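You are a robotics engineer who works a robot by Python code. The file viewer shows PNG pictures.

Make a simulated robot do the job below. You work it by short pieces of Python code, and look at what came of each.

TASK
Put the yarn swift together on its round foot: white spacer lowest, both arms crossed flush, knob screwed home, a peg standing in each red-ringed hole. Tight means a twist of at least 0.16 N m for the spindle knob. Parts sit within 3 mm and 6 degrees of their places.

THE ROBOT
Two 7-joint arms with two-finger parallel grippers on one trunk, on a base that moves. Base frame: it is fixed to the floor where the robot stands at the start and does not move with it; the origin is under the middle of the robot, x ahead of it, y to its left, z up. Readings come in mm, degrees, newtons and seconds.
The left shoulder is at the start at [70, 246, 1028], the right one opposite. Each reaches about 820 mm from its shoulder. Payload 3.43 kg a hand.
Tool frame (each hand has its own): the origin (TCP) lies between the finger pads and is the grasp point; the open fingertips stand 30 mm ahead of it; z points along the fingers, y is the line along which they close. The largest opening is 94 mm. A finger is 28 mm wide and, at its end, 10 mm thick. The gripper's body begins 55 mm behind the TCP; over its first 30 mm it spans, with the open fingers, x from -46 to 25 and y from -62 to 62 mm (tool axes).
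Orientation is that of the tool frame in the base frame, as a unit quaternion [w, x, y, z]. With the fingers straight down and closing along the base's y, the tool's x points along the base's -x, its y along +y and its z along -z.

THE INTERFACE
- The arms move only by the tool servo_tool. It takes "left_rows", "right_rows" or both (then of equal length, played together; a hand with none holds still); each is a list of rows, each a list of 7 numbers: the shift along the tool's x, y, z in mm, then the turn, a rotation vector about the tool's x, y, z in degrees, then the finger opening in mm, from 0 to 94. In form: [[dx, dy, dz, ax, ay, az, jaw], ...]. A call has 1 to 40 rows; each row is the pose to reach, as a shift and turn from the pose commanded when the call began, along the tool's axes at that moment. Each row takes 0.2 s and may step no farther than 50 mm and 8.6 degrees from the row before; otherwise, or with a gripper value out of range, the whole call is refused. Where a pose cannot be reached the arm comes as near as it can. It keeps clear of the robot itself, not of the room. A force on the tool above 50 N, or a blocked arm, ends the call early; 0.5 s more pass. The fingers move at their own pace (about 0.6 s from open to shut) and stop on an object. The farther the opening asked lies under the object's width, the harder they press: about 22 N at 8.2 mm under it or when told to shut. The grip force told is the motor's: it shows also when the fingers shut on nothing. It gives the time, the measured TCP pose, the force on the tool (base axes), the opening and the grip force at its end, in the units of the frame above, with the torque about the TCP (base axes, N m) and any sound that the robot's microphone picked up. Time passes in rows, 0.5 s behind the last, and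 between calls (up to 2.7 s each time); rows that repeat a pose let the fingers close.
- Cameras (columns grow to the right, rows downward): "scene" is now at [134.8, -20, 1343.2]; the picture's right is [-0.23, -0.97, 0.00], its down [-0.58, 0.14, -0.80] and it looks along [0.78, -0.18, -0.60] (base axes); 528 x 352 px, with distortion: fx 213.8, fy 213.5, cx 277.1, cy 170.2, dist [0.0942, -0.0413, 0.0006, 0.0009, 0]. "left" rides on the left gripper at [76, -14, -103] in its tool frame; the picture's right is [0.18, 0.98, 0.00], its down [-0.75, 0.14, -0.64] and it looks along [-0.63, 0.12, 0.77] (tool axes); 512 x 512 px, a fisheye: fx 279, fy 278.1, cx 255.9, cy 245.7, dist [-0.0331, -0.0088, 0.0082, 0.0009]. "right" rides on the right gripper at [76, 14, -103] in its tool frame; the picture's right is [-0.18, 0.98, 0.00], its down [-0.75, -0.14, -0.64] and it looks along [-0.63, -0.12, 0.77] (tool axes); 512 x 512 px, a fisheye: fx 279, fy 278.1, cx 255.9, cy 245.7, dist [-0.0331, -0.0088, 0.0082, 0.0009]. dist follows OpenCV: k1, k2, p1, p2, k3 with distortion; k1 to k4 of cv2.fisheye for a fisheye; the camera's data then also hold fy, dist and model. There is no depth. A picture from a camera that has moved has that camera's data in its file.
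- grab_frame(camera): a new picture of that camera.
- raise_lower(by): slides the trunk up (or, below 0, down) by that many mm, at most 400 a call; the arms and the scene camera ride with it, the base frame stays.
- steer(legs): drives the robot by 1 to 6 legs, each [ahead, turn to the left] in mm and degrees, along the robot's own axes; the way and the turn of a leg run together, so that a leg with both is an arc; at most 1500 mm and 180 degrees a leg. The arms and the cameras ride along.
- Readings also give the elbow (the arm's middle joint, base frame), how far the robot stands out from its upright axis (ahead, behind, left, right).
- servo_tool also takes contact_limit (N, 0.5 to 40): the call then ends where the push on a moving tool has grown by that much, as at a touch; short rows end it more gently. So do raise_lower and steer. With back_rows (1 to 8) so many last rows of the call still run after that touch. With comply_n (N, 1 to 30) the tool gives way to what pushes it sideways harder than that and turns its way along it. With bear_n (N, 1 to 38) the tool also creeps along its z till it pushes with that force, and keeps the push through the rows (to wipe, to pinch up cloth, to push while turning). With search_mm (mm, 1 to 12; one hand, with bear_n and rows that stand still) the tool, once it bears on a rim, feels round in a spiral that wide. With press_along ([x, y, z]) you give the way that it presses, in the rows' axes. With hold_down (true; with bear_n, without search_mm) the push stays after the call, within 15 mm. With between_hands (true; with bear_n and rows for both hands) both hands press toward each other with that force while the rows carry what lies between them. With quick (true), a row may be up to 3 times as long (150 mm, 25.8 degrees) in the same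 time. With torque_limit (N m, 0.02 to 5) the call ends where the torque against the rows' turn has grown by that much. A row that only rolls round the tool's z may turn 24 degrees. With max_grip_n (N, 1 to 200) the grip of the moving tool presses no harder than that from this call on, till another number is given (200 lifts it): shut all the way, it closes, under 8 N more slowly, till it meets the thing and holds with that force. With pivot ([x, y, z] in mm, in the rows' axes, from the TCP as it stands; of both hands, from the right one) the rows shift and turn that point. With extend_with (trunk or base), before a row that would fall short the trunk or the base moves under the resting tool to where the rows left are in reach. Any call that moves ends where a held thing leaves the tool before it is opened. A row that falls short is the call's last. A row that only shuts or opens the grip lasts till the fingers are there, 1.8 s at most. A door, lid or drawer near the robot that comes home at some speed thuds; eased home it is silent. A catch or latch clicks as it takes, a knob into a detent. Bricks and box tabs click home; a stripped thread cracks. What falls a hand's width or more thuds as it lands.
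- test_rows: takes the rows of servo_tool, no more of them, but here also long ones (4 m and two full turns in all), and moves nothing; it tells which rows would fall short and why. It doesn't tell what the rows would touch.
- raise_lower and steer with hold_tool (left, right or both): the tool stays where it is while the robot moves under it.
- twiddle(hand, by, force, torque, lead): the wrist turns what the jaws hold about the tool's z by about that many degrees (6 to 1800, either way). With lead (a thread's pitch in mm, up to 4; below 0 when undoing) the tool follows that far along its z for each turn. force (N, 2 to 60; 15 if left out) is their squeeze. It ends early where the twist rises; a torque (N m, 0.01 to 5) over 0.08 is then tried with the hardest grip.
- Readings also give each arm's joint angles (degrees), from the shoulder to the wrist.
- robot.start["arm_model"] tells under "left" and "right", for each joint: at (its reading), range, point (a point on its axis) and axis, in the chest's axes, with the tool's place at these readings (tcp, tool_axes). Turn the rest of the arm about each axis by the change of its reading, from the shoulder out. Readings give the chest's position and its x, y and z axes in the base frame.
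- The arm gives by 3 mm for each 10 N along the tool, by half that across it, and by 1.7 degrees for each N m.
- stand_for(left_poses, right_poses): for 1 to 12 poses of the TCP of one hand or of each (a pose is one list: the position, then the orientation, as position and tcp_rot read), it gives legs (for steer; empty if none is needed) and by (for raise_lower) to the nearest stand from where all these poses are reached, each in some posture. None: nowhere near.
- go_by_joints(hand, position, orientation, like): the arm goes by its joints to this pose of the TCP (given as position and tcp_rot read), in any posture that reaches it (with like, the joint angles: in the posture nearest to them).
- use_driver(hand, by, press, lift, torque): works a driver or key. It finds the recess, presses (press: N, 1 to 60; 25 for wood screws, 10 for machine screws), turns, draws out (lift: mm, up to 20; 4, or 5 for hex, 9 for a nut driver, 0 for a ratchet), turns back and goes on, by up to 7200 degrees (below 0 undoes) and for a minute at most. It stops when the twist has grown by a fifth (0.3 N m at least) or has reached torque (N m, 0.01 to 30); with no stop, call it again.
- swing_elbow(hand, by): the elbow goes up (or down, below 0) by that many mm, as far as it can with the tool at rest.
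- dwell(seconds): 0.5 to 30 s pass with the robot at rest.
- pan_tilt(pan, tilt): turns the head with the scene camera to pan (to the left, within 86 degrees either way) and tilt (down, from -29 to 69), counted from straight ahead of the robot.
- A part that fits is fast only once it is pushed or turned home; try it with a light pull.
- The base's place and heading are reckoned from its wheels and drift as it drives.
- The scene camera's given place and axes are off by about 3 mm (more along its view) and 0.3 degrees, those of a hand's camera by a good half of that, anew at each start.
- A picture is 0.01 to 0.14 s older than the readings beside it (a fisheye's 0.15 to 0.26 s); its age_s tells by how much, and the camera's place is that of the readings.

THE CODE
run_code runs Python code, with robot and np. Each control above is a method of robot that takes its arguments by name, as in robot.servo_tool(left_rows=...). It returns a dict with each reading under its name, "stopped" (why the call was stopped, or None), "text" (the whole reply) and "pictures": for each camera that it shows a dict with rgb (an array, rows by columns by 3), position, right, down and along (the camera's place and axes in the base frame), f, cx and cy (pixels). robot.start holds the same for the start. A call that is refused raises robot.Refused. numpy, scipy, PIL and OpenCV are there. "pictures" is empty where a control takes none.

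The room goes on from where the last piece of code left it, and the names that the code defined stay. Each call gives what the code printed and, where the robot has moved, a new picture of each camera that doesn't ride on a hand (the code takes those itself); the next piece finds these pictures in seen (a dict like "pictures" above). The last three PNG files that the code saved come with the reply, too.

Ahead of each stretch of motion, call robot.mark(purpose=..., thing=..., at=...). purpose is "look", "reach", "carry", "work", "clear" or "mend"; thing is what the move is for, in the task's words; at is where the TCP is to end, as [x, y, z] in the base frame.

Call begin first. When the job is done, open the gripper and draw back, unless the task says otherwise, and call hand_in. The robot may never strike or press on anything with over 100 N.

Request:
begin()

```text
The code runs in /workdir/runs/start0.
clock: 0.0
left_position: [324.5, 152.2, 1055.0]
left_tcp_rot: [0.0, 0.0, 1.0, 0.0]
left_wrist_force: [-0.9, -0.7, 0.1]
left_moment: [0.04, -0.01, 0.02]
left_opening: 94.1
left_gripper_force: 0.0
left_joint angles: [146.5, 51.3, 73.4, 123.9, 94.6, 117.5, -149.9]
left_elbow: [190.5, 453.8, 1193.4]
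right_position: [376.7, -193.6, 1077.4]
right_tcp_rot: [0.0, 0.0, 1.0, 0.0]
right_wrist_force: [-0.3, 0.0, 0.8]
right_moment: [0.02, 0.01, 0.01]
right_opening: 94.2
right_gripper_force: 0.1
right_joint angles: [169.6, 41.8, 42.0, 113.7, -2.9, -108.1, 80.9]
right_elbow: [133.9, -426.6, 1249.3]
trunk travel left (down, up): [-608.0, 232.0]
robot x, y, heading: [1.3, 2.1, 0.1]
stands out: [431.0, 272.0, 524.0, 503.0]
chest position: [0.0, 0.8, 1027.0]
chest axes: [[1.0, 0.0, -0.0001], [0.0, 1.0, 0.0], [0.0001, 0.0, 1.0]]
head pan, tilt: [-13.3, 36.9]
at 0 s; pictures: scene
```

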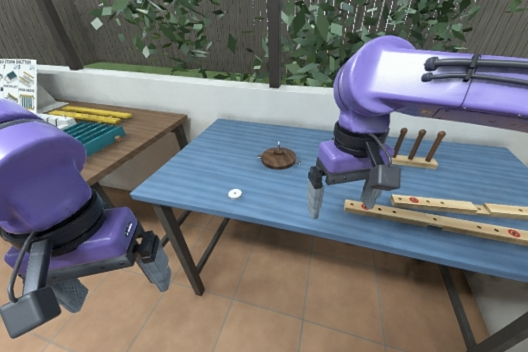

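```python
from PIL import Image
import json
print({k:v for k,v in robot.start.items() if k not in('pictures','text')})
def save(p,name,scale=2,crop=None):
    im=Image.fromarray(p['rgb'])
    if crop: im=im.crop(crop)
    im=im.resize((int(im.width*scale),int(im.height*scale)),Image.LANCZOS); im.save(name)
P={}
for c in ['scene','left','right']:
    r=robot.grab_frame(camera=c)
    P[c]=r['pictures'][c]
    print({k:v for k,v in P[c].items() if k!='rgb'})
    save(P[c],c+'.png',3 if c=='scene' else 2)
```

```text
{'stopped': None, 'clock': 0.0, 'left_position': [324.5, 152.2, 1055.0], 'left_tcp_rot': [0.0, 0.0, 1.0, 0.0], 'left_wrist_force': [-0.9, -0.7, 0.1], 'left_moment': [0.04, -0.01, 0.02], 'left_opening': 94.1, 'left_gripper_force': 0.0, 'left_joint angles': [146.5, 51.3, 73.4, 123.9, 94.6, 117.5, -149.9], 'left_elbow': [190.5, 453.8, 1193.4], 'right_position': [376.7, -193.6, 1077.4], 'right_tcp_rot': [0.0, 0.0, 1.0, 0.0], 'right_wrist_force': [-0.3, 0.0, 0.8], 'right_moment': [0.02, 0.01, 0.01], 'right_opening': 94.2, 'right_gripper_force': 0.1, 'right_joint angles': [169.6, 41.8, 42.0, 113.7, -2.9, -108.1, 80.9], 'right_elbow': [133.9, -426.6, 1249.3], 'trunk travel left (down, up)': [-608.0, 232.0], 'robot x, y, heading': [1.3, 2.1, 0.1], 'stands out': [431.0, 272.0, 524.0, 503.0], 'chest position': [0.0, 0.8, 1027.0], 'chest axes': [[1.0, 0.0, -0.0001], [0.0, 1.0, 0.0], [0.0001, 0.0, 1.0]], 'head pan, tilt': [-13.3, 36.9], 'arm_model': {'left': {'at': [146.54, 51.29, 73.35, 123.91, 94.64, 117.46, -149.94], 'range': [[-66.0, 170.0], [-23.0, 147.0], [-147.0, 147.0], [2.0, 144.0], [-164.0, 164.0], [-164.0, 164.0], [-172.0, 172.0]], 'point': [[69.9, 177.1, 0.1], [69.9, 246.3, 0.1], [99.8, 314.1, 45.4], [189.0, 454.5, 165.0], [245.6, 363.9, 195.7], [324.7, 151.8,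 217.5], [324.7, 151.8, 162.5]], 'axis': [[0.0, -1.0, 0.0], [-0.8343, 0.0, 0.5513], [-0.3447, -0.7804, -0.5217], [0.6761, 0.1791, -0.7147], [-0.3481, 0.9326, -0.0956], [0.4337, 0.7495, 0.5001], [0.0, 0.0, 1.0]], 'slides': [False, False, False, False, False, False, False], 'tcp': [324.7, 151.8, 27.5], 'tool_axes': [[-1.0, -0.0001, 0.0], [-0.0001, 1.0, 0.0], [0.0, 0.0, -1.0]]}, 'right': {'at': [169.6, 41.81, 41.98, 113.72, -2.89, -108.07, 80.91], 'range': [[-66.0, 170.0], [-23.0, 147.0], [-147.0, 147.0], [2.0, 144.0], [-164.0, 164.0], [-164.0, 164.0], [-172.0, 172.0]], 'point': [[69.9, -177.1, 0.1], [69.9, -246.3, 0.1], [81.6, -304.2, 63.8], [132.9, -424.5, 221.4], [220.0, -359.1, 243.2], [376.7, -194.3, 239.5], [376.7, -194.2, 184.5]], 'axis': [[0.0, -1.0, 0.0], [0.9836, 0.0, -0.1804], [0.1345, -0.6667, 0.7331], [-0.5685, 0.5541, 0.6081], [0.689, 0.7246, -0.0161], [0.8559, -0.1346, -0.4994], [0.0011, 0.0011, -1.0]], 'slides': [False, False, False, False, False, False, False], 'tcp': [376.9, -194.1, 49.5], 'tool_axes': [[-1.0, -0.0019, -0.0011], [-0.0019, 1.0, 0.0011], [0.0011, 0.0011, -1.0]]}}}
{'position': array([ 134.8,  -20. , 1343.2]), 'right': array([-0.2295, -0.9733,  0.    ]), 'down': array([-0.5847,  0.1378, -0.7995]), 'along': array([ 0.7781, -0.1835, -0.6007]), 'f': 213.8, 'cx': 277.1, 'cy': 170.2, 'fy': 213.5, 'dist': array([ 0.0942, -0.0413,  0.0006,  0.0009,  0.    ]), 'model': 'radial', 'age_s': 0.016}
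{'position': array([ 247.8,  138.1, 1158.7]), 'right': array([-1.833e-01,  9.831e-01,  9.000e-04]), 'down': array([0.7541, 0.14  , 0.6416]), 'along': array([ 0.6306,  0.1183, -0.7671]), 'f': 279.0, 'cx': 255.9, 'cy': 245.7, 'fy': 278.1, 'dist': array([-0.0331, -0.0088,  0.0082,  0.0009]), 'model': 'fisheye', 'age_s': 0.207}
{'position': array([ 300.2, -181.2, 1179.1]), 'right': array([0.1818, 0.9834, 0.0013]), 'down': array([ 0.7529, -0.1401,  0.643 ]), 'along': array([ 0.6325, -0.1159, -0.7658]), 'f': 279.0, 'cx': 255.9, 'cy': 245.7, 'fy': 278.1, 'dist': array([-0.0331, -0.0088,  0.0082,  0.0009]), 'model': 'fisheye', 'age_s': 0.176}
at 0 s; pictures: scene.png, left.png, right.png
```

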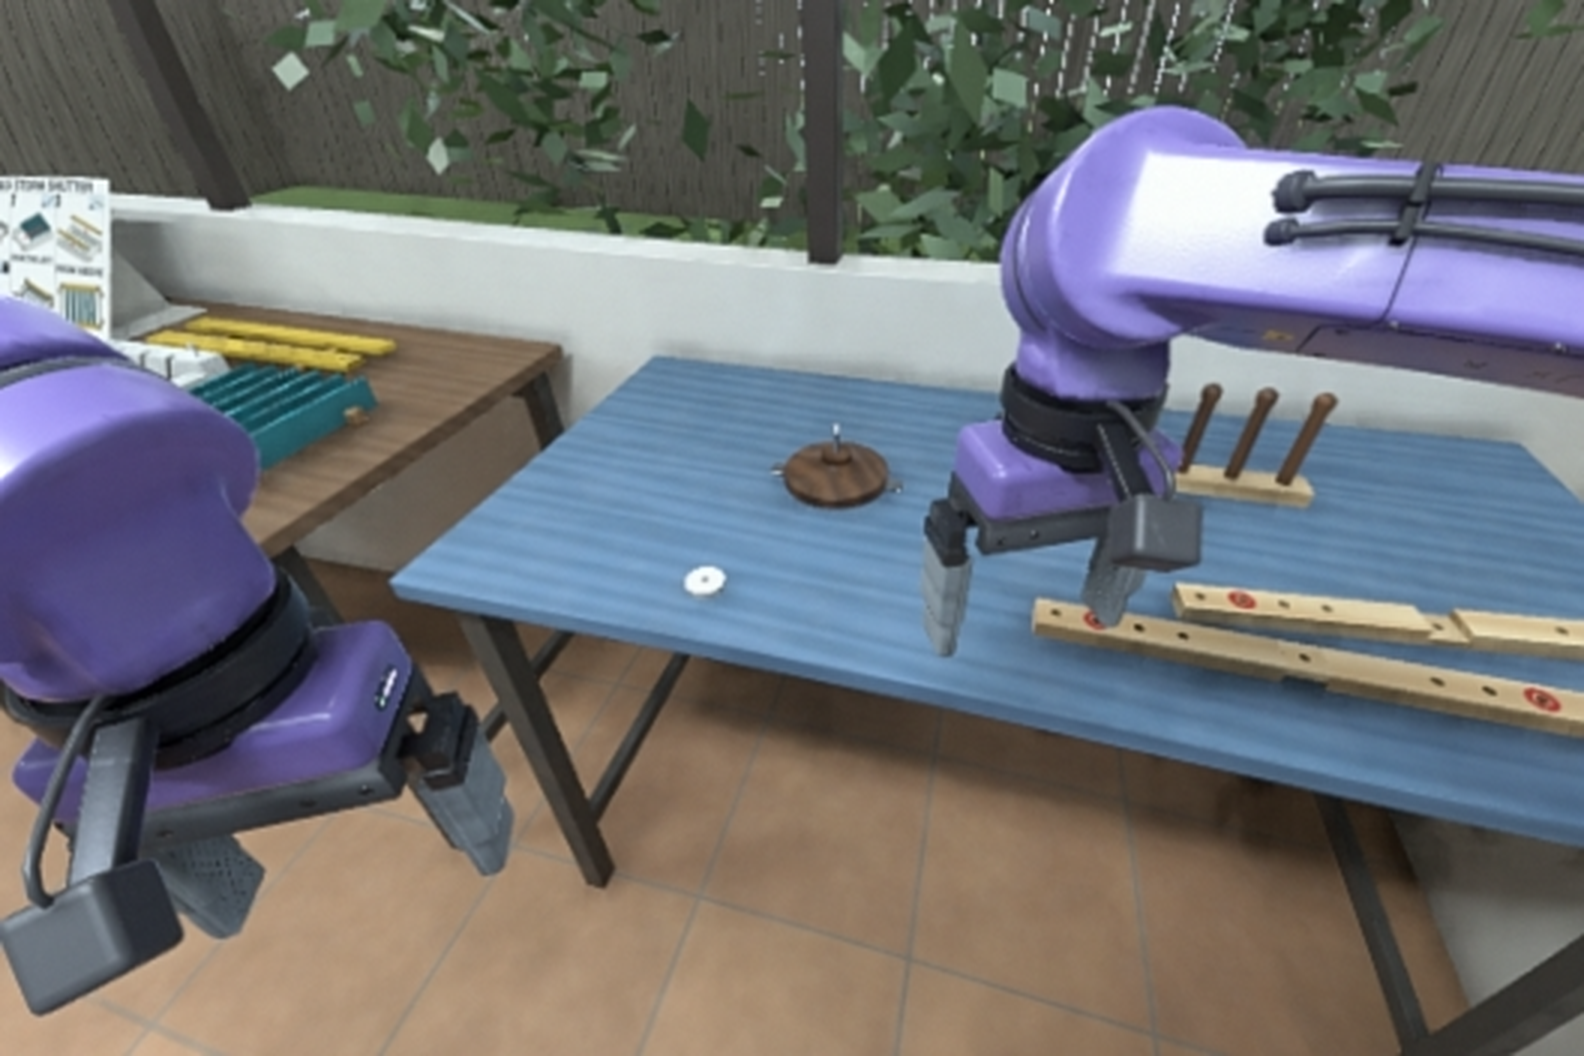

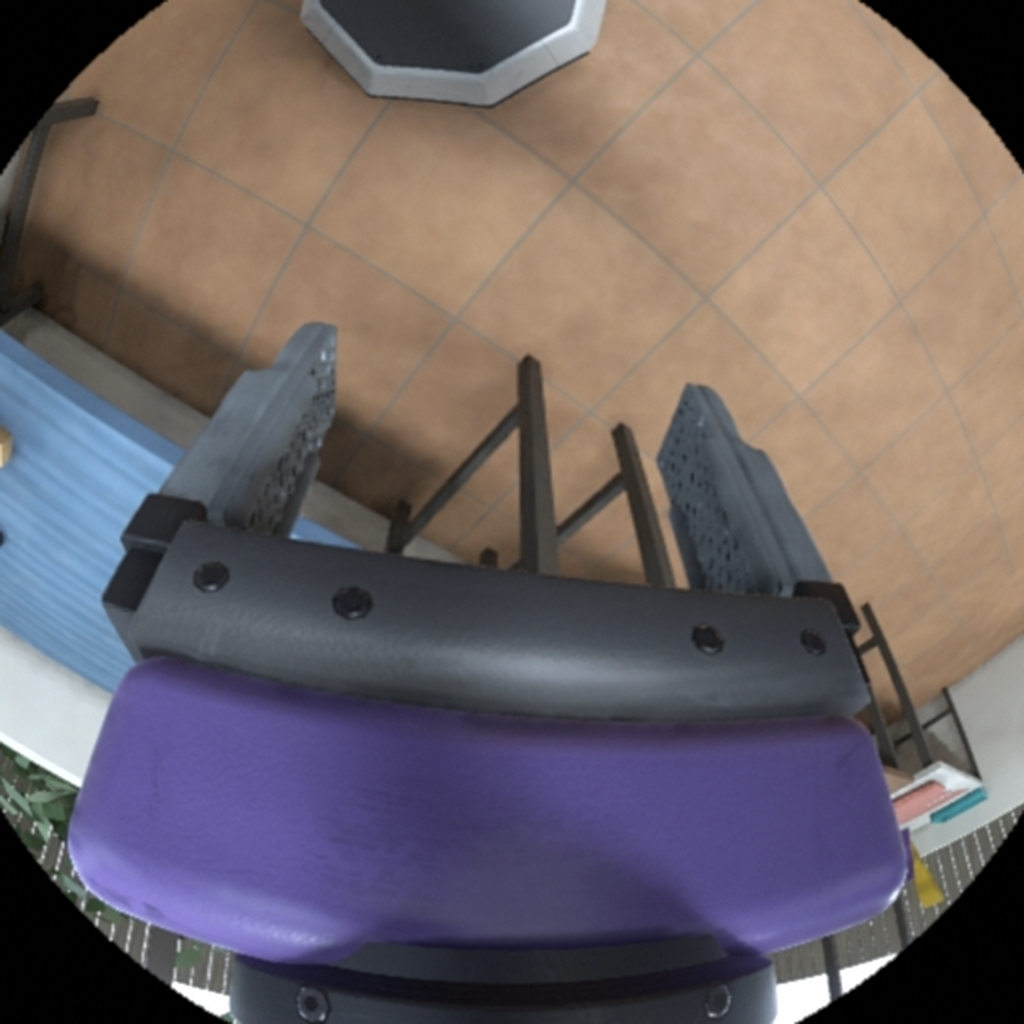

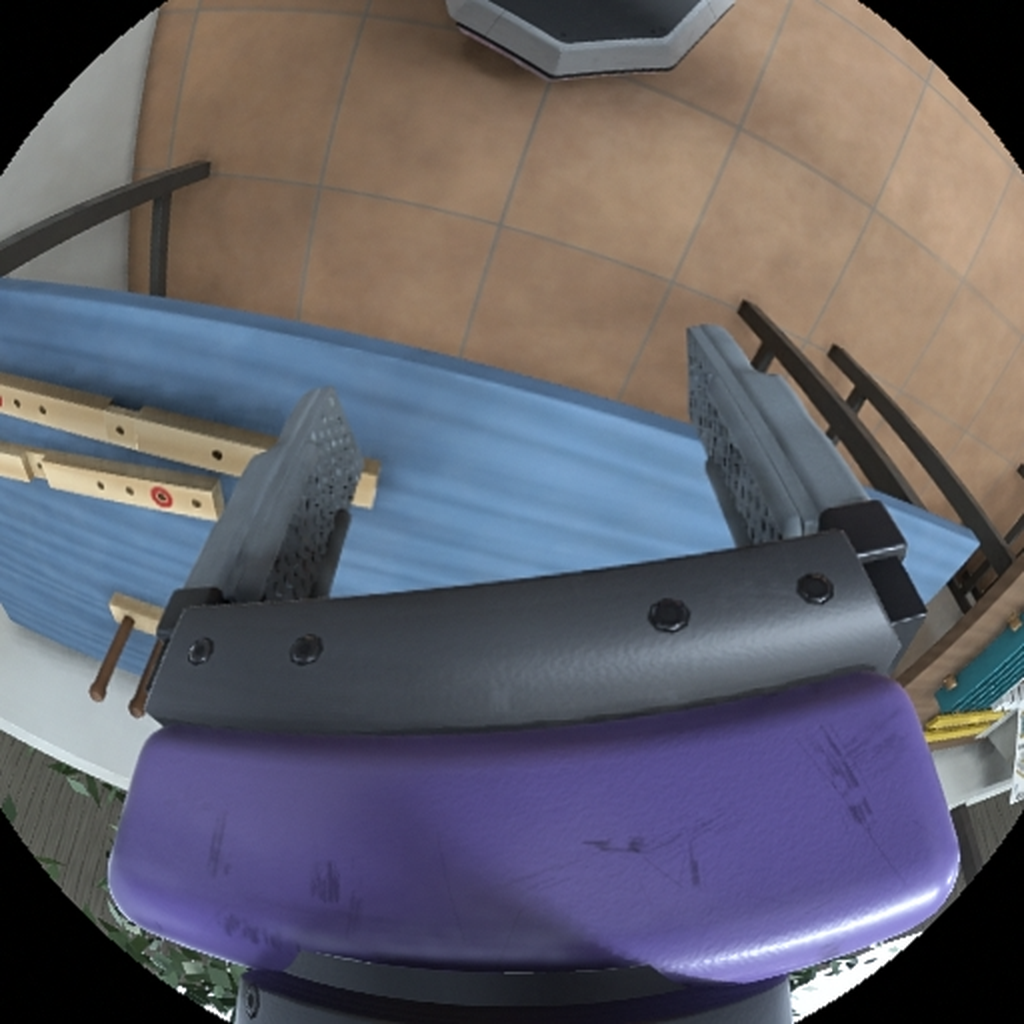

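```python
import cv2
from scipy.spatial.transform import Rotation as Rot
np.set_printoptions(precision=2,suppress=True)
def Kof(p): return np.array([[p['f'],0,p['cx']],[0,p.get('fy',p['f']),p['cy']],[0,0,1.]])
def Rof(p):
    R=np.array([p['right'],p['down'],p['along']],float).T
    u,s,vt=np.linalg.svd(R); return u@vt
def ray(p,u,v):
    pt=np.array([[[u,v]]],float)
    if p['model']=='fisheye': n=cv2.fisheye.undistortPoints(pt,Kof(p),np.array(p['dist'],float))[0,0]
    else: n=cv2.undistortPointsIter(pt,Kof(p),np.array(p['dist'],float),None,None,(3,100,1e-9))[0,0]
    d=Rof(p)@np.array([n[0],n[1],1.]); return np.array(p['position'],float),d/np.linalg.norm(d)
def proj(p,X):
    X=np.atleast_2d(np.array(X,float)); Xc=(X-np.array(p['position']))@Rof(p)
    if p['model']=='fisheye':
        r=np.hypot(Xc[:,0],Xc[:,1]); th=np.arctan2(r,Xc[:,2]); k=p['dist']
        td=th*(1+k[0]*th**2+k[1]*th**4+k[2]*th**6+k[3]*th**8)
        return np.c_[p['f']*td*Xc[:,0]/r+p['cx'],p['fy']*td*Xc[:,1]/r+p['cy']]
    return cv2.projectPoints(Xc,np.zeros(3),np.zeros(3),Kof(p),np.array(p['dist'],float))[0][:,0]
def onz(p,u,v,z):
    o,d=ray(p,u,v); return o+d*(z-o[2])/d[2]
def tri(obs):
    A=np.zeros((3,3));b=np.zeros(3);rs=[]
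    for p,u,v in obs:
        o,d=ray(p,u,v);M=np.eye(3)-np.outer(d,d);A+=M;b+=M@o;rs.append((o,M))
    X=np.linalg.solve(A,b)
    return X,[round(float(np.linalg.norm(M@(X-o))),1) for o,M in rs]
def sc(u,v,s): return ((u+.5)/s-.5,(v+.5)/s-.5)
S=P['scene'];Rr=P['right']
print(tri([(S,*sc(393,580,3)),(Rr,*sc(978,541,2))]))
print(tri([(S,*sc(1241,599,3)),(Rr,*sc(161,496,2))]))
print(tri([(S,*sc(1304,657,3)),(Rr,*sc(120,430,2))]))
print(tri([(S,*sc(1325,402,3)),(Rr,*sc(98,692,2))]))
```

```text
(array([784.98, 337.53, 828.2 ]), [3.5, 3.5])
(array([ 501.98, -521.49,  877.06]), [2.7, 2.7])
(array([ 439.33, -542.99,  858.41]), [2.1, 2.1])
(array([ 742.12, -817.95,  937.5 ]), [1.8, 1.8])
at 0 s; pictures: none, as the robot has not moved
```

```python
for n,(u,v,z) in dict(FL=(393,580,835),BL=(655,357,835),BR=(1520,445,835),F2=(1584,815,835),F1=(1000,690,835),foot=(836,470,855),spacer=(705,580,842),a1L=(1035,610,860),a1c=(1304,657,860),a1r=(1541,698,860),a2L=(1177,593,860),a2c=(1438,626,848),rackR=(1310,485,855),rackL=(1180,472,855),leg=(600,884,0),leg2=(1420,1050,0)).items():
    print(n,onz(S,*sc(u,v,3),z))
for n,(u,v,z) in dict(legR=(208,168,0),legL=(745,305,0),base1=(555,80,0),base2=(670,70,0),wall=(130,290,0),wall2=(155,10,0)).items():
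    print(n,onz(Rr,*sc(u,v,2),z))
print('knob?',onz(P['left'],0,538/2,850))
```

```text
FL [782.04 334.41 835.  ]
BL [1350.89   41.82  835.  ]
BR [  722.6  -1175.43   835.  ]
F2 [ 272.59 -657.55  835.  ]
F1 [ 480.64 -265.7   835.  ]
foot [ 859.6  -196.18  855.  ]
spacer [691.29  -2.8  842.  ]
a1L [ 548.15 -332.22  860.  ]
a1c [ 439.56 -544.36  860.  ]
a1r [ 357.08 -704.99  860.  ]
a2L [ 539.11 -487.21  860.  ]
a2c [ 453.14 -715.26  848.  ]
rackR [ 682.05 -781.25  855.  ]
rackL [ 746.59 -644.7   855.  ]
leg [812.41 281.16   0.  ]
leg2 [  257.26 -1017.09     0.  ]
legR [ 220.86 -854.12    0.  ]
legL [807.68 283.37   0.  ]
base1 [247.37 -84.57   0.  ]
base2 [243.24 152.14   0.  ]
wall [  422.9  -1205.01     0.  ]
wall2 [-238.22 -880.92    0.  ]
knob? [ 689.12 -416.01  850.  ]
at 0 s; pictures: none, as the robot has not moved
```

```python
from scipy.optimize import least_squares
AM=robot.start['arm_model']
def fk(hand,q,full=False):
    m=AM[hand];R=np.eye(3);t=np.zeros(3);pts=[]
    for i in range(7):
        a=np.array(m['axis'][i]);a=a/np.linalg.norm(a);p=np.array(m['point'][i])
        pts.append(R@p+t)
        Ri=Rot.from_rotvec(a*np.radians(q[i]-m['at'][i])).as_matrix()
        t=R@(p-Ri@p)+t;R=R@Ri
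    out=(R@np.array(m['tcp'])+t,R@np.array(m['tool_axes']).T)
    return out+(np.array(pts),) if full else out
q=list(AM['right']['at'])
for e in [2,10,20,30,40,50,60,80,100,120,144]:
    q[3]=e;p,R,pts=fk('right',q,True);print(e,np.linalg.norm(pts[5]-pts[1]).round())
L=P['left']
for u in [150,200,256,300]:
    print(u,onz(L,u,0,835),onz(L,u,0,300))
save(S,'a.png',8,(215,125,325,210))
save(S,'b.png',6,(335,110,528,255))
```

```text
2 625.0
10 627.0
20 625.0
30 618.0
40 607.0
50 591.0
60 570.0
80 517.0
100 448.0
120 365.0
144 253.0
150 [185.32   7.39 835.  ] [  82.05 -208.63  300.  ]
200 [185.94  65.86 835.  ] [ 83.7  -53.53 300.  ]
256 [179.01 125.68 835.  ] [ 65.32 105.16 300.  ]
300 [167.85 171.42 835.  ] [ 35.72 226.48 300.  ]
at 0 s; pictures: a.png, b.png
```

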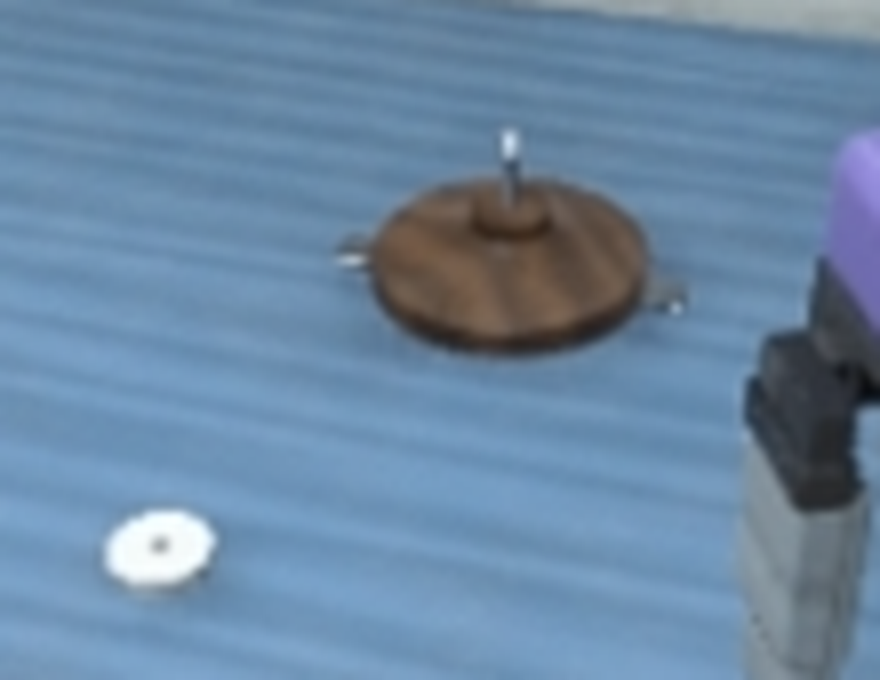

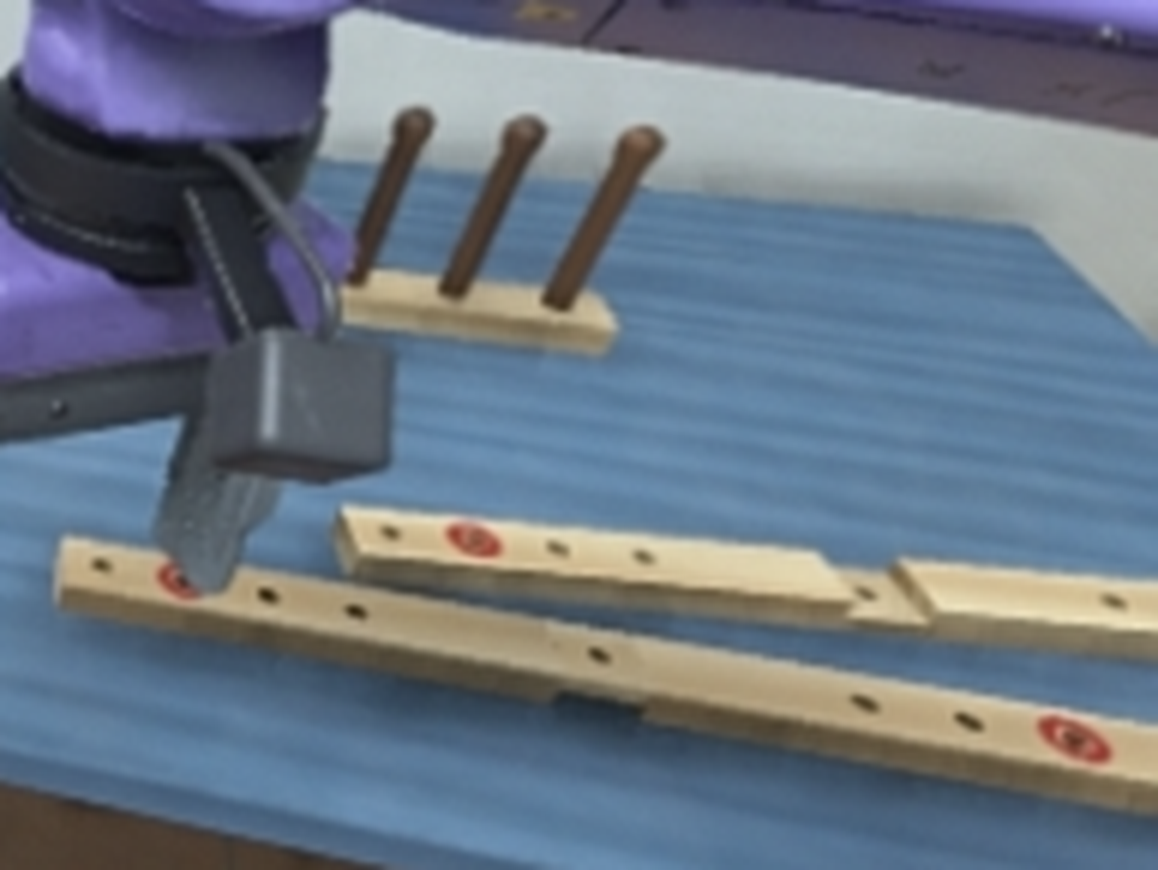

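```python
FL=np.array([782,334.]);th0=np.radians(-27.2)
ea=np.array([np.cos(th0),np.sin(th0)]);eb=np.array([-ea[1],ea[0]])
def ab(a,b,z): return np.r_[FL+a*ea+b*eb,z]
def toab(X): d=np.array(X[:2])-FL; return np.array([d@ea,d@eb])
RD=np.diag([-1.,1,-1])
def Rt(yaw,tilt=0):
    # yaw: heading the hand faces (camera is behind); tilt: fingers lean forward
    return Rot.from_euler('z',yaw,degrees=True).as_matrix()@Rot.from_euler('y',-tilt,degrees=True).as_matrix()@RD
def quat(R): x,y,z,w=Rot.from_matrix(R).as_quat(); return [w,x,y,z]
def q2R(q): return Rot.from_quat([q[1],q[2],q[3],q[0]]).as_matrix()
def pose(p,R): return [float(x) for x in list(p)+quat(R)]
for n,(u,v) in dict(p4=(1284,480),p3=(1233,475),p2=(1183,469)).items(): print(n,toab(onz(S,*sc(u,v,3),858)))
sets={'foot':[pose(ab(312,-435,930),Rt(0))],
'foot+peg':[pose(ab(312,-435,930),Rt(0)),pose(ab(420,-1010,950),Rt(-27))],
'all':[pose(ab(312,-435,930),Rt(0)),pose(ab(420,-1010,950),Rt(-27)),pose(ab(492,-435,1000),Rt(0)),pose(ab(312,-255,1000),Rt(20))],
'alltilt':[pose(ab(312,-435,930),Rt(0)),pose(ab(420,-1010,950),Rt(-37,30)),pose(ab(492,-435,1000),Rt(0,30)),pose(ab(312,-255,1000),Rt(20,30))]}
for k,v in sets.items():
    try:
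        r=robot.stand_for(right_poses=v);print(k,r['text'])
    except Exception as e: print(k,e)
```

```text
p4 [  420.85 -1007.54]
p3 [ 418.75 -948.91]
p2 [ 419.52 -889.95]
foot legs: [[300.0, 0.0]]
by: 0.0
foot+peg legs: [[0.0, -21.8], [403.9, 0.0], [0.0, 21.8]]
by: 0.0
all legs: [[0.0, -8.1], [530.3, 0.0], [0.0, 8.1]]
by: 0.0
alltilt legs: [[375.0, 0.0]]
by: 0.0
at 0 s; pictures: scene
```

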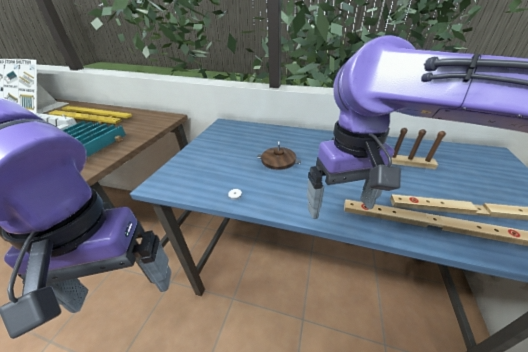

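```python
S0=S
robot.mark(purpose='reach',thing='white spacer',at=[695,63,1055])
r=robot.steer(legs=[[352,-10]])
print(r['text'])
robot.mark(purpose='look',thing='yarn swift parts',at=r['left_position'])
r=robot.pan_tilt(pan=-30,tilt=50)
print(r['text'])
ST=r
def grab(c): return robot.grab_frame(camera=c)['pictures'][c]
P1={c:grab(c) for c in ['scene','left','right']}
for c in P1: save(P1[c],c+'.png',3 if c=='scene' else 2)
```

```text
clock: 2.7
left_position: [695.6, 68.0, 1055.3]
left_tcp_rot: [-0.001, 0.082, 0.997, 0.0]
left_wrist_force: [0.3, 0.3, 0.2]
left_moment: [-0.02, 0.02, 0.0]
left_opening: 94.1
left_gripper_force: 0.0
left_joint angles: [146.5, 51.3, 73.3, 123.9, 94.6, 117.4, -149.9]
left_elbow: [611.9, 390.0, 1190.7]
right_position: [691.4, -283.2, 1077.4]
right_tcp_rot: [0.0, 0.081, 0.997, 0.001]
right_wrist_force: [1.2, -0.3, -0.6]
right_moment: [0.02, 0.03, 0.0]
right_opening: 94.2
right_gripper_force: 0.0
right_joint angles: [169.6, 41.8, 42.0, 113.8, -2.9, -108.0, 80.9]
right_elbow: [412.7, -470.6, 1250.5]
trunk travel left (down, up): [-608.0, 232.0]
robot x, y, heading: [351.2, -24.1, -9.3]
stands out: [431.0, 272.0, 524.0, 503.0]
chest position: [350.3, -28.5, 1026.0]
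chest axes: [[0.9867, -0.1627, -0.0008], [0.1627, 0.9867, 0.0001], [0.0007, -0.0002, 1.0]]
head pan, tilt: [-13.3, 36.9]
clock: 3.9
left_position: [695.9, 67.4, 1053.9]
left_tcp_rot: [0.0, 0.082, 0.997, 0.0]
left_wrist_force: [-0.4, 0.2, 0.4]
left_moment: [0.01, 0.04, 0.0]
left_opening: 94.1
left_gripper_force: 0.0
left_joint angles: [146.5, 51.3, 73.3, 123.9, 94.6, 117.4, -149.9]
left_elbow: [611.9, 390.0, 1190.7]
right_position: [691.2, -282.1, 1077.8]
right_tcp_rot: [0.0, 0.081, 0.997, 0.001]
right_wrist_force: [0.4, 0.6, 0.2]
right_moment: [0.02, 0.01, 0.0]
right_opening: 94.2
right_gripper_force: 0.0
right_joint angles: [169.6, 41.8, 42.0, 113.8, -2.9, -108.0, 80.9]
right_elbow: [413.0, -470.2, 1251.1]
trunk travel left (down, up): [-608.0, 232.0]
robot x, y, heading: [351.1, -24.1, -9.3]
stands out: [430.0, 272.0, 524.0, 503.0]
chest position: [350.1, -29.8, 1027.4]
chest axes: [[0.9866, -0.1631, -0.0001], [0.1631, 0.9866, 0.0], [0.0001, 0.0, 1.0]]
head pan, tilt: [-29.9, 50.1]
at 4 s; pictures: scene, scene.png, left.png, right.png
```

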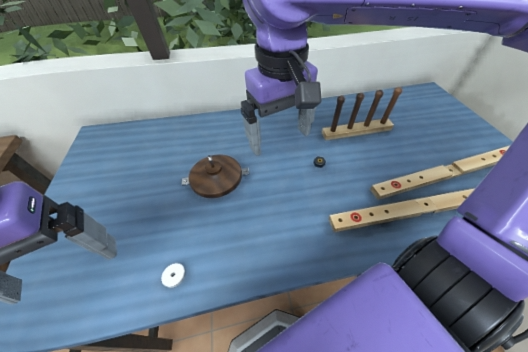

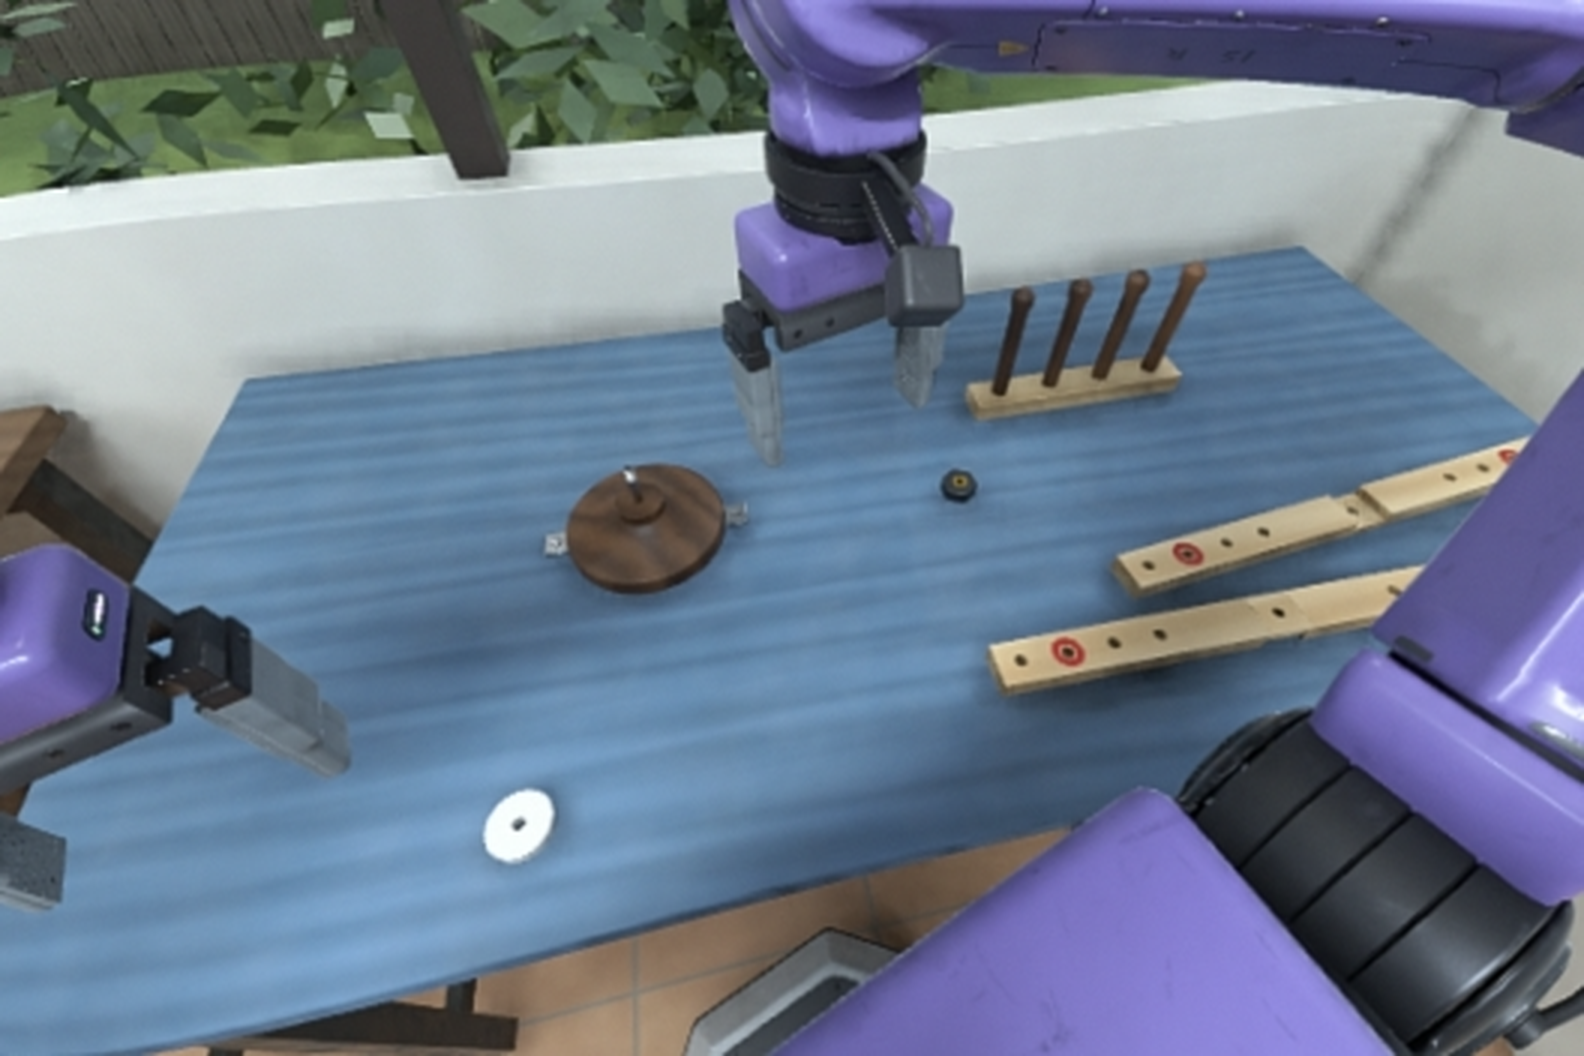

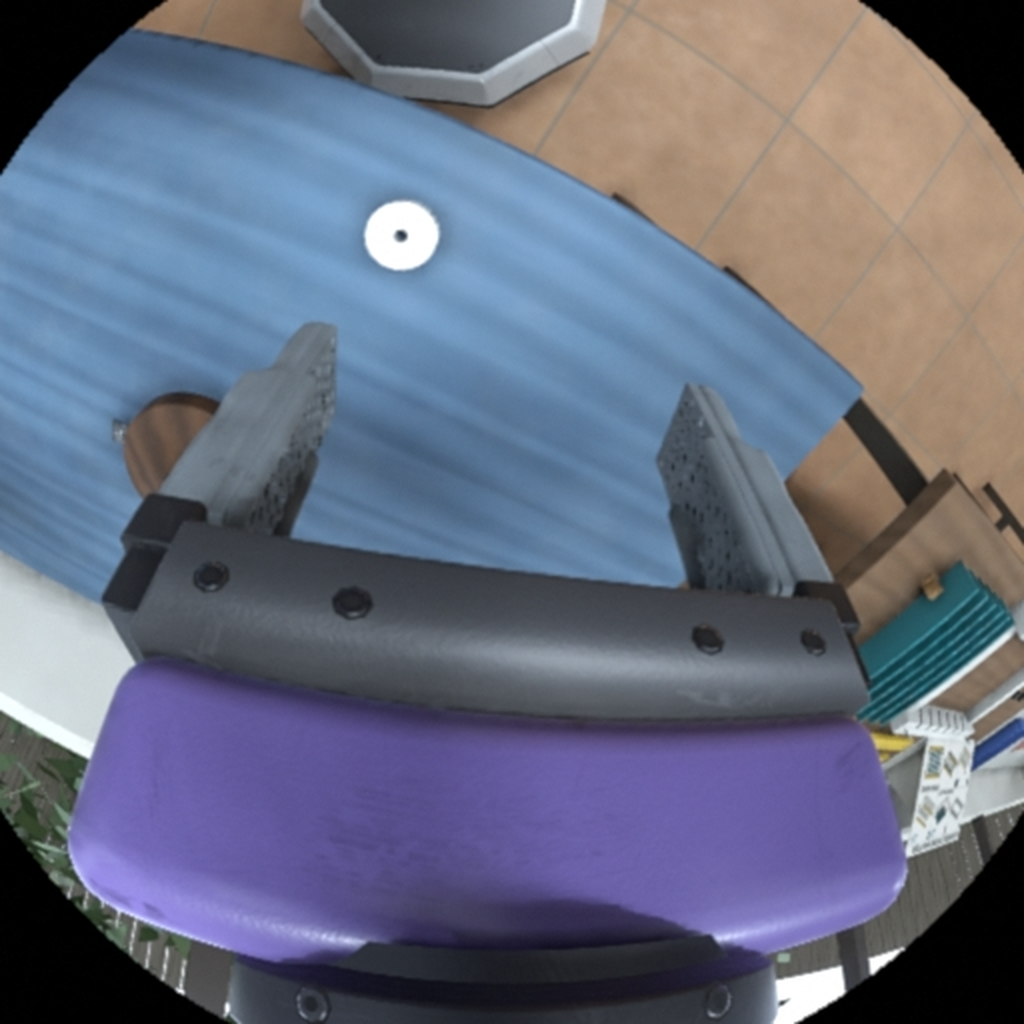

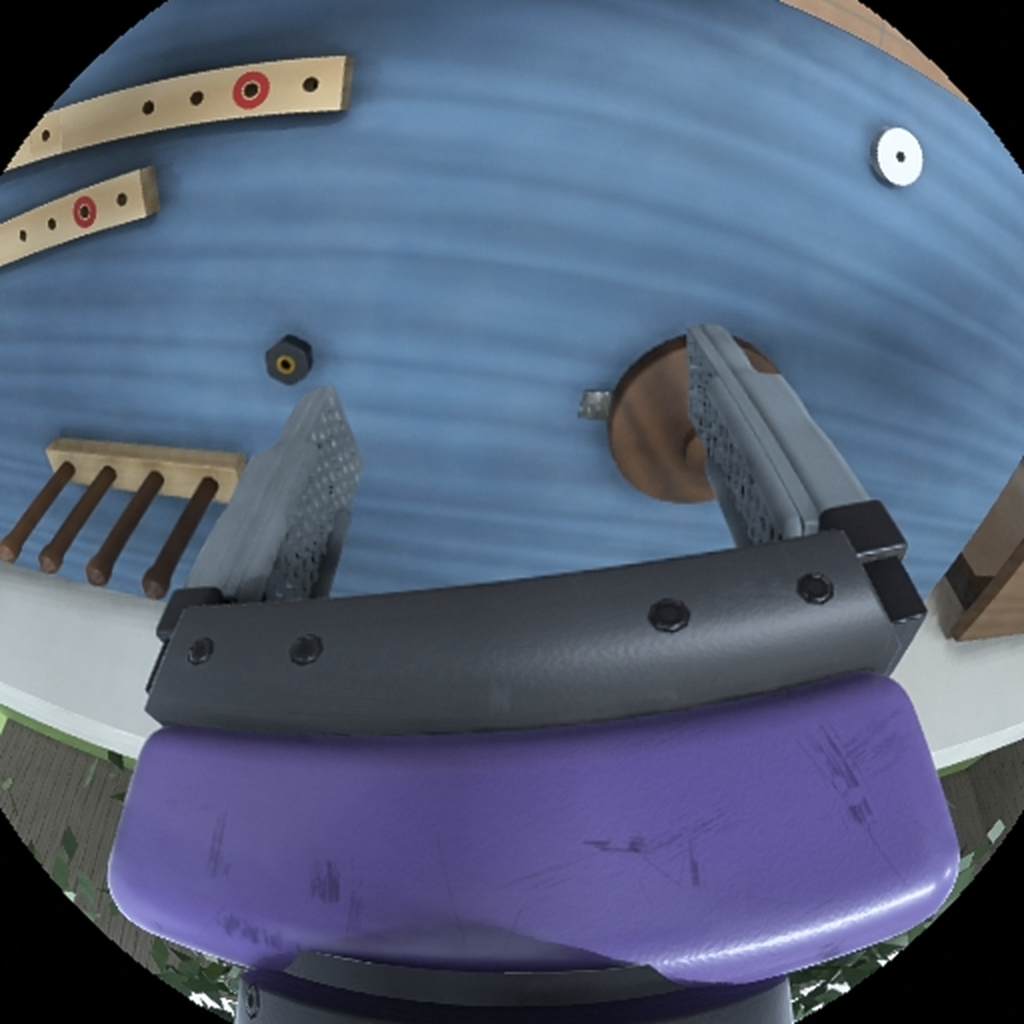

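```python
S=P1['scene'];L=P1['left'];Rr=P1['right']
print('spacer',tri([(L,*sc(401,235,2)),(Rr,*sc(900,156,2))]),tri([(L,*sc(401,235,2)),(Rr,*sc(900,156,2)),(S,*sc(518,824,3))]))
for n,(a,b) in dict(knob=((959,481),(285,364)),a1h4=((1020,660),(310,84)),a1red=((1068,652),(251,90)),a1h1=((1160,634),(148,107)),a1c=((1278,612),(45,135)),a2h4=((1148,565),(122,200)),a2red=((1188,553),(84,212)),a2h1=((1264,532),(23,236)),peg1=((1022,298),(155,583)),peg2=((1080,289),(99,571)),peg3=((1137,281),(50,560)),peg4=((1193,273),(7,550))).items():
    print(n,tri([(S,*sc(*a,3)),(Rr,*sc(*b,2))]))
print('spindle top',tri([(S,*sc(629,471,3)),(S0,*sc(836,425,3))]))
def zoom(p,c,half,name,scale=None,marks=None,grid=False):
    if np.isscalar(half): half=(half,half)
    u0=int(round(c[0]))-half[0];v0=int(round(c[1]))-half[1]
    scale=scale or max(1,int(1000/(2*max(half))))
    im=Image.fromarray(p['rgb']).crop((u0,v0,u0+2*half[0],v0+2*half[1])).resize((2*half[0]*scale,2*half[1]*scale),Image.BICUBIC)
    a=np.array(im)
    if marks is not None:
        cols=[(255,0,0),(0,255,0),(255,255,0),(255,0,255),(0,255,255),(255,128,0)]
        for i,m in enumerate(marks):
            for u,v in np.atleast_2d(m):
                cv2.circle(a,(int(round((u-u0+.5)*scale-.5)),int(round((v-v0+.5)*scale-.5))),2 if len(np.atleast_2d(m))>3 else 4,cols[i%6],-1)
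    Image.fromarray(a).save(name);print(name,'origin',u0,v0,'scale',scale)
    return lambda u,v:(u0+(u+.5)/scale-.5,v0+(v+.5)/scale-.5)
def avg(c,n=4):
    ps=[grab(c) for i in range(n)];p=dict(ps[-1]);p['rgb']=np.mean([x['rgb'] for x in ps],0).round().astype(np.uint8);return p
Sa=avg('scene')
z1=zoom(Sa,(215,175),40,'a.png')
z2=zoom(avg('right'),(448,78),25,'b.png')
z3=zoom(avg('right'),(85,230),(85,80),'c.png')
```

```text
spacer (array([694.1 ,   2.95, 832.57]), [1.3, 1.3]) (array([694.59,   1.94, 833.84]), [2.4, 0.6, 2.0])
knob (array([ 711.1 , -451.72,  860.76]), [0.7, 0.7])
a1h4 (array([ 551.65, -354.54,  850.38]), [0.8, 0.8])
a1red (array([ 533.2 , -390.77,  847.38]), [1.6, 1.6])
a1h1 (array([ 497.17, -460.5 ,  848.32]), [2.0, 2.0])
a1c (array([ 449.67, -553.33,  847.34]), [2.2, 2.2])
a2h4 (array([ 542.41, -513.91,  847.58]), [2.1, 2.1])
a2red (array([ 527.94, -550.79,  848.55]), [2.5, 2.5])
a2h1 (array([ 499.31, -628.77,  844.04]), [2.6, 2.6])
peg1 (array([ 779.77, -587.05,  968.54]), [3.0, 3.0])
peg2 (array([ 759.89, -653.87,  959.97]), [3.5, 3.5])
peg3 (array([ 732.05, -707.83,  960.31]), [3.2, 3.2])
peg4 (array([ 700.99, -751.58,  966.29]), [2.6, 2.6])
spindle top (array([ 861.93, -194.68,  924.61]), [1.7, 1.7])
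a.png origin 175 135 scale 12
b.png origin 423 53 scale 20
c.png origin 0 150 scale 5
at 4 s; pictures: a.png, b.png, c.png
```

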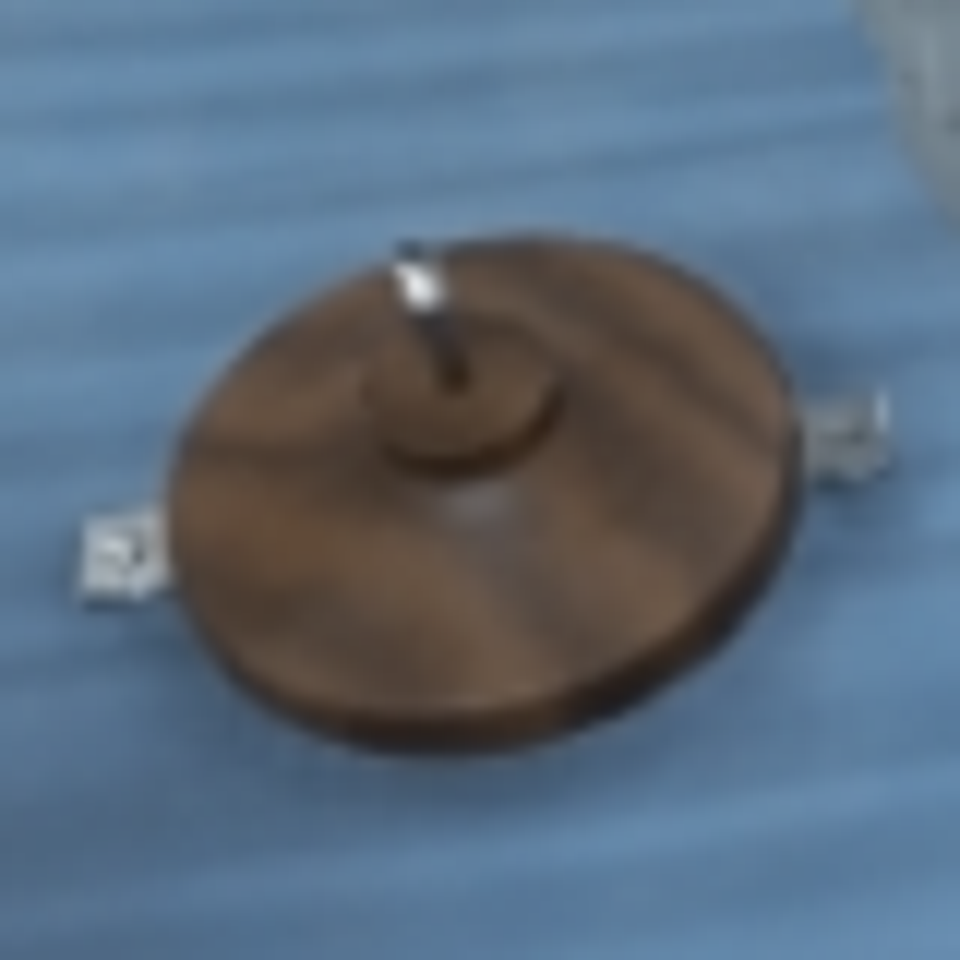

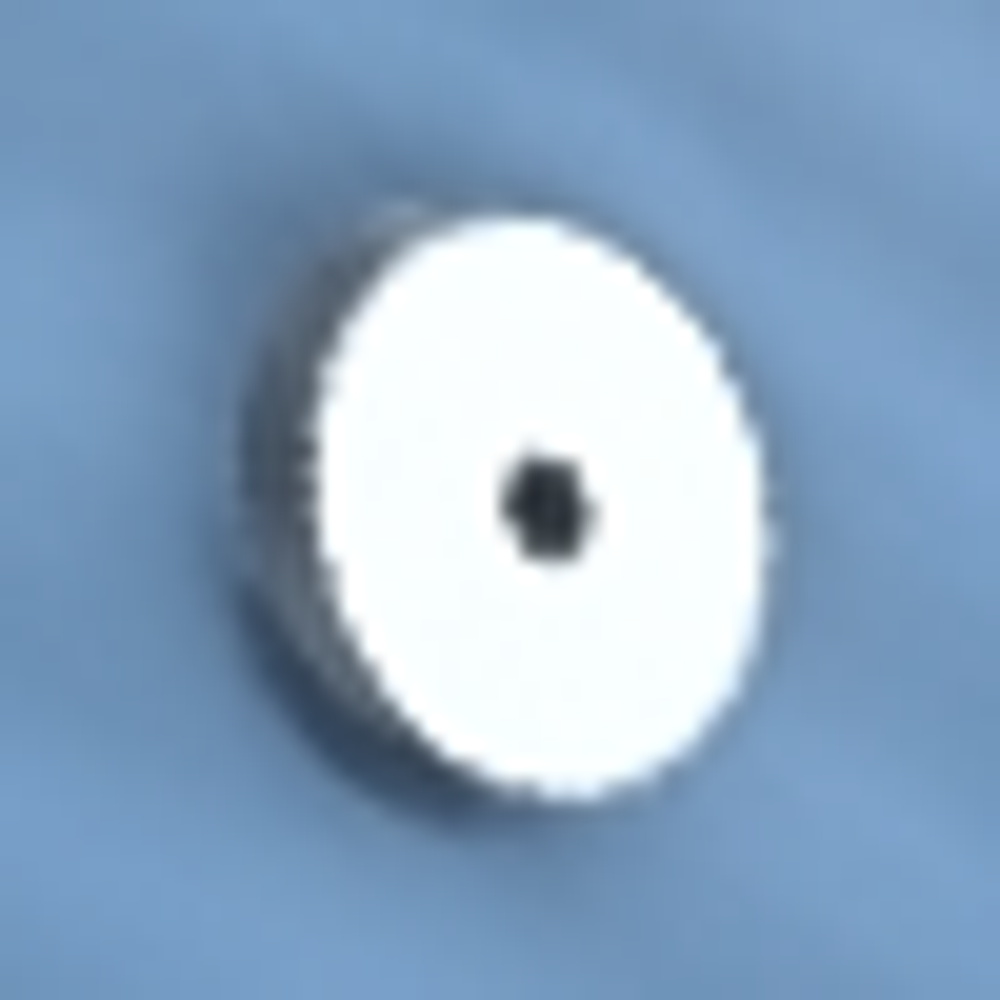

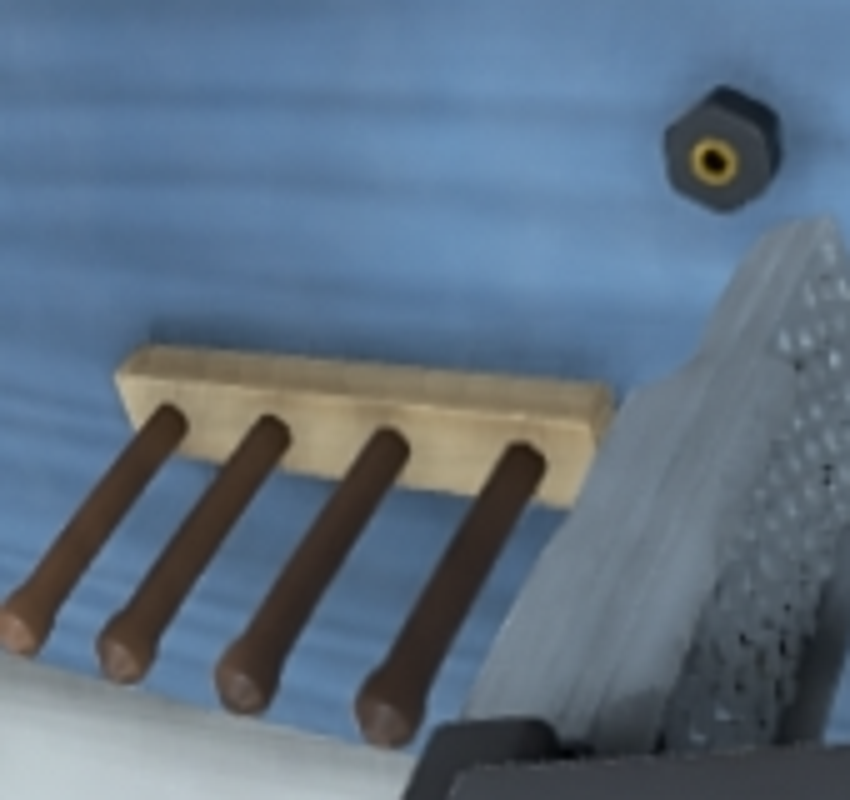

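```python
from scipy.spatial.transform import Slerp
ST=dict(ST)
def upd(r):
    ST.update({k:v for k,v in r.items() if k not in('pictures',)})
def cur(h): return np.array(ST[h+'_position'],float),q2R(ST[h+'_tcp_rot'])
JAW={'left':94.,'right':94.}
def yawof(R): return np.degrees(np.arctan2(-R[0,1],R[1,1]))
def mkrows(h,wps,jaw=None,v=40,w=7.5,start=None,ease=True,smooth=True):
    """wps: list of (p,R). smooth path with eased speed; v mm/row, w deg/row peak"""
    p0,R0=start or cur(h); j0=JAW[h]; j1=j0 if jaw is None else jaw
    ps=[p0]+[np.array(p,float) for p,R in wps]; Rs=[R0]
    for p,R in wps: Rs.append(Rs[-1] if R is None else R)
    T=[0]
    for i in range(len(wps)):
        T.append(T[-1]+max(np.linalg.norm(ps[i+1]-ps[i])/v,np.degrees(Rot.from_matrix(Rs[i].T@Rs[i+1]).magnitude())/w,1e-3))
    T=np.array(T);sl=Slerp(T,Rot.from_matrix(np.array(Rs)));ps=np.array(ps)
    if ease and T[-1]>2:
        n=int(np.ceil(T[-1]+1.0));sp=np.ones(n);sp[0]=sp[-1]=.5
    else:
        n=max(1,int(np.ceil(T[-1])));sp=np.ones(n)
    ts=np.minimum(np.cumsum(sp)/sp.sum()*T[-1],T[-1])
    Pp=np.array([[np.interp(t,T,ps[:,k]) for k in range(3)] for t in np.r_[0,ts]])
    if smooth and len(wps)>1 and n>4:
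        Q=Pp.copy();Q[2:-2]=(Pp[1:-3]+2*Pp[2:-2]+Pp[3:-1])/4;Pp=Q
    rows=[]
    for i,t in enumerate(ts):
        R=sl(t).as_matrix()
        rows.append([float(x) for x in np.r_[R0.T@(Pp[i+1]-p0),Rot.from_matrix(R0.T@R).as_rotvec(degrees=True),j1]])
    return rows
def show(r,h):
    p,R=cur(h)
    print(h,'t',r.get('clock'),'p',p,'yaw %.1f'%yawof(R),'z',(R[:,2]*57.3).round(1),'F',r.get(h+'_wrist_force'),'M',r.get(h+'_moment'),'open',r.get(h+'_opening'),'grip',r.get(h+'_gripper_force'),'q',r.get(h+'_joint angles'),'elbow',r.get(h+'_elbow'),'stopped',r.get('stopped'))
    known=('clock','left_','right_','trunk','robot x','stands','chest','head')
    for l in r['text'].splitlines():
        if not l.startswith(known): print('  >>',l)
def servo(h,rows,**kw):
    r=robot.servo_tool(**{h+'_rows':rows},**kw);upd(r);JAW[h]=rows[-1][6];show(r,h);return r
def move(h,wps,jaw=None,v=40,w=7.5,ease=True,**kw):
    return servo(h,mkrows(h,wps,jaw,v,w,ease=ease),**kw)
def test(h,wps):
    p0,R0=cur(h)
    rows=[[float(x) for x in np.r_[R0.T@(np.array(p)-p0),Rot.from_matrix(R0.T@R).as_rotvec(degrees=True),JAW[h]]] for p,R in wps]
    r=robot.test_rows(**{h+'_rows':rows});print(r['text']);return r
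def mark(purpose,thing,at): robot.mark(purpose=purpose,thing=thing,at=[float(x) for x in at])
for yw in [-9,-25,-40]:
    r=test('left',[((694,2,920),Rt(yw)),((694,2,856),Rt(yw)),((720,-30,980),Rt(yw)),((862,-195,980),Rt(yw)),((862,-195,900),Rt(yw))])
print(r.keys())
```

```text
every row is in reach
left hand would fall short: row 4 (row 4: joint 7 at its end (1 is at the shoulder); short by 10.0 mm and 0.0 degrees; another posture of the arm reaches the last pose; with extend_with the robot looks for a place from which the rows are in reach)
left hand would fall short: row 4, 5 (row 4: joint 7 at its end (1 is at the shoulder); short by 106.0 mm and 1.0 degrees; another posture of the arm reaches the last pose; with extend_with the robot looks for a place from which the rows are in reach)
dict_keys(['stopped', 'text', 'left hand would fall short', 'pictures'])
at 4 s; pictures: scene
```

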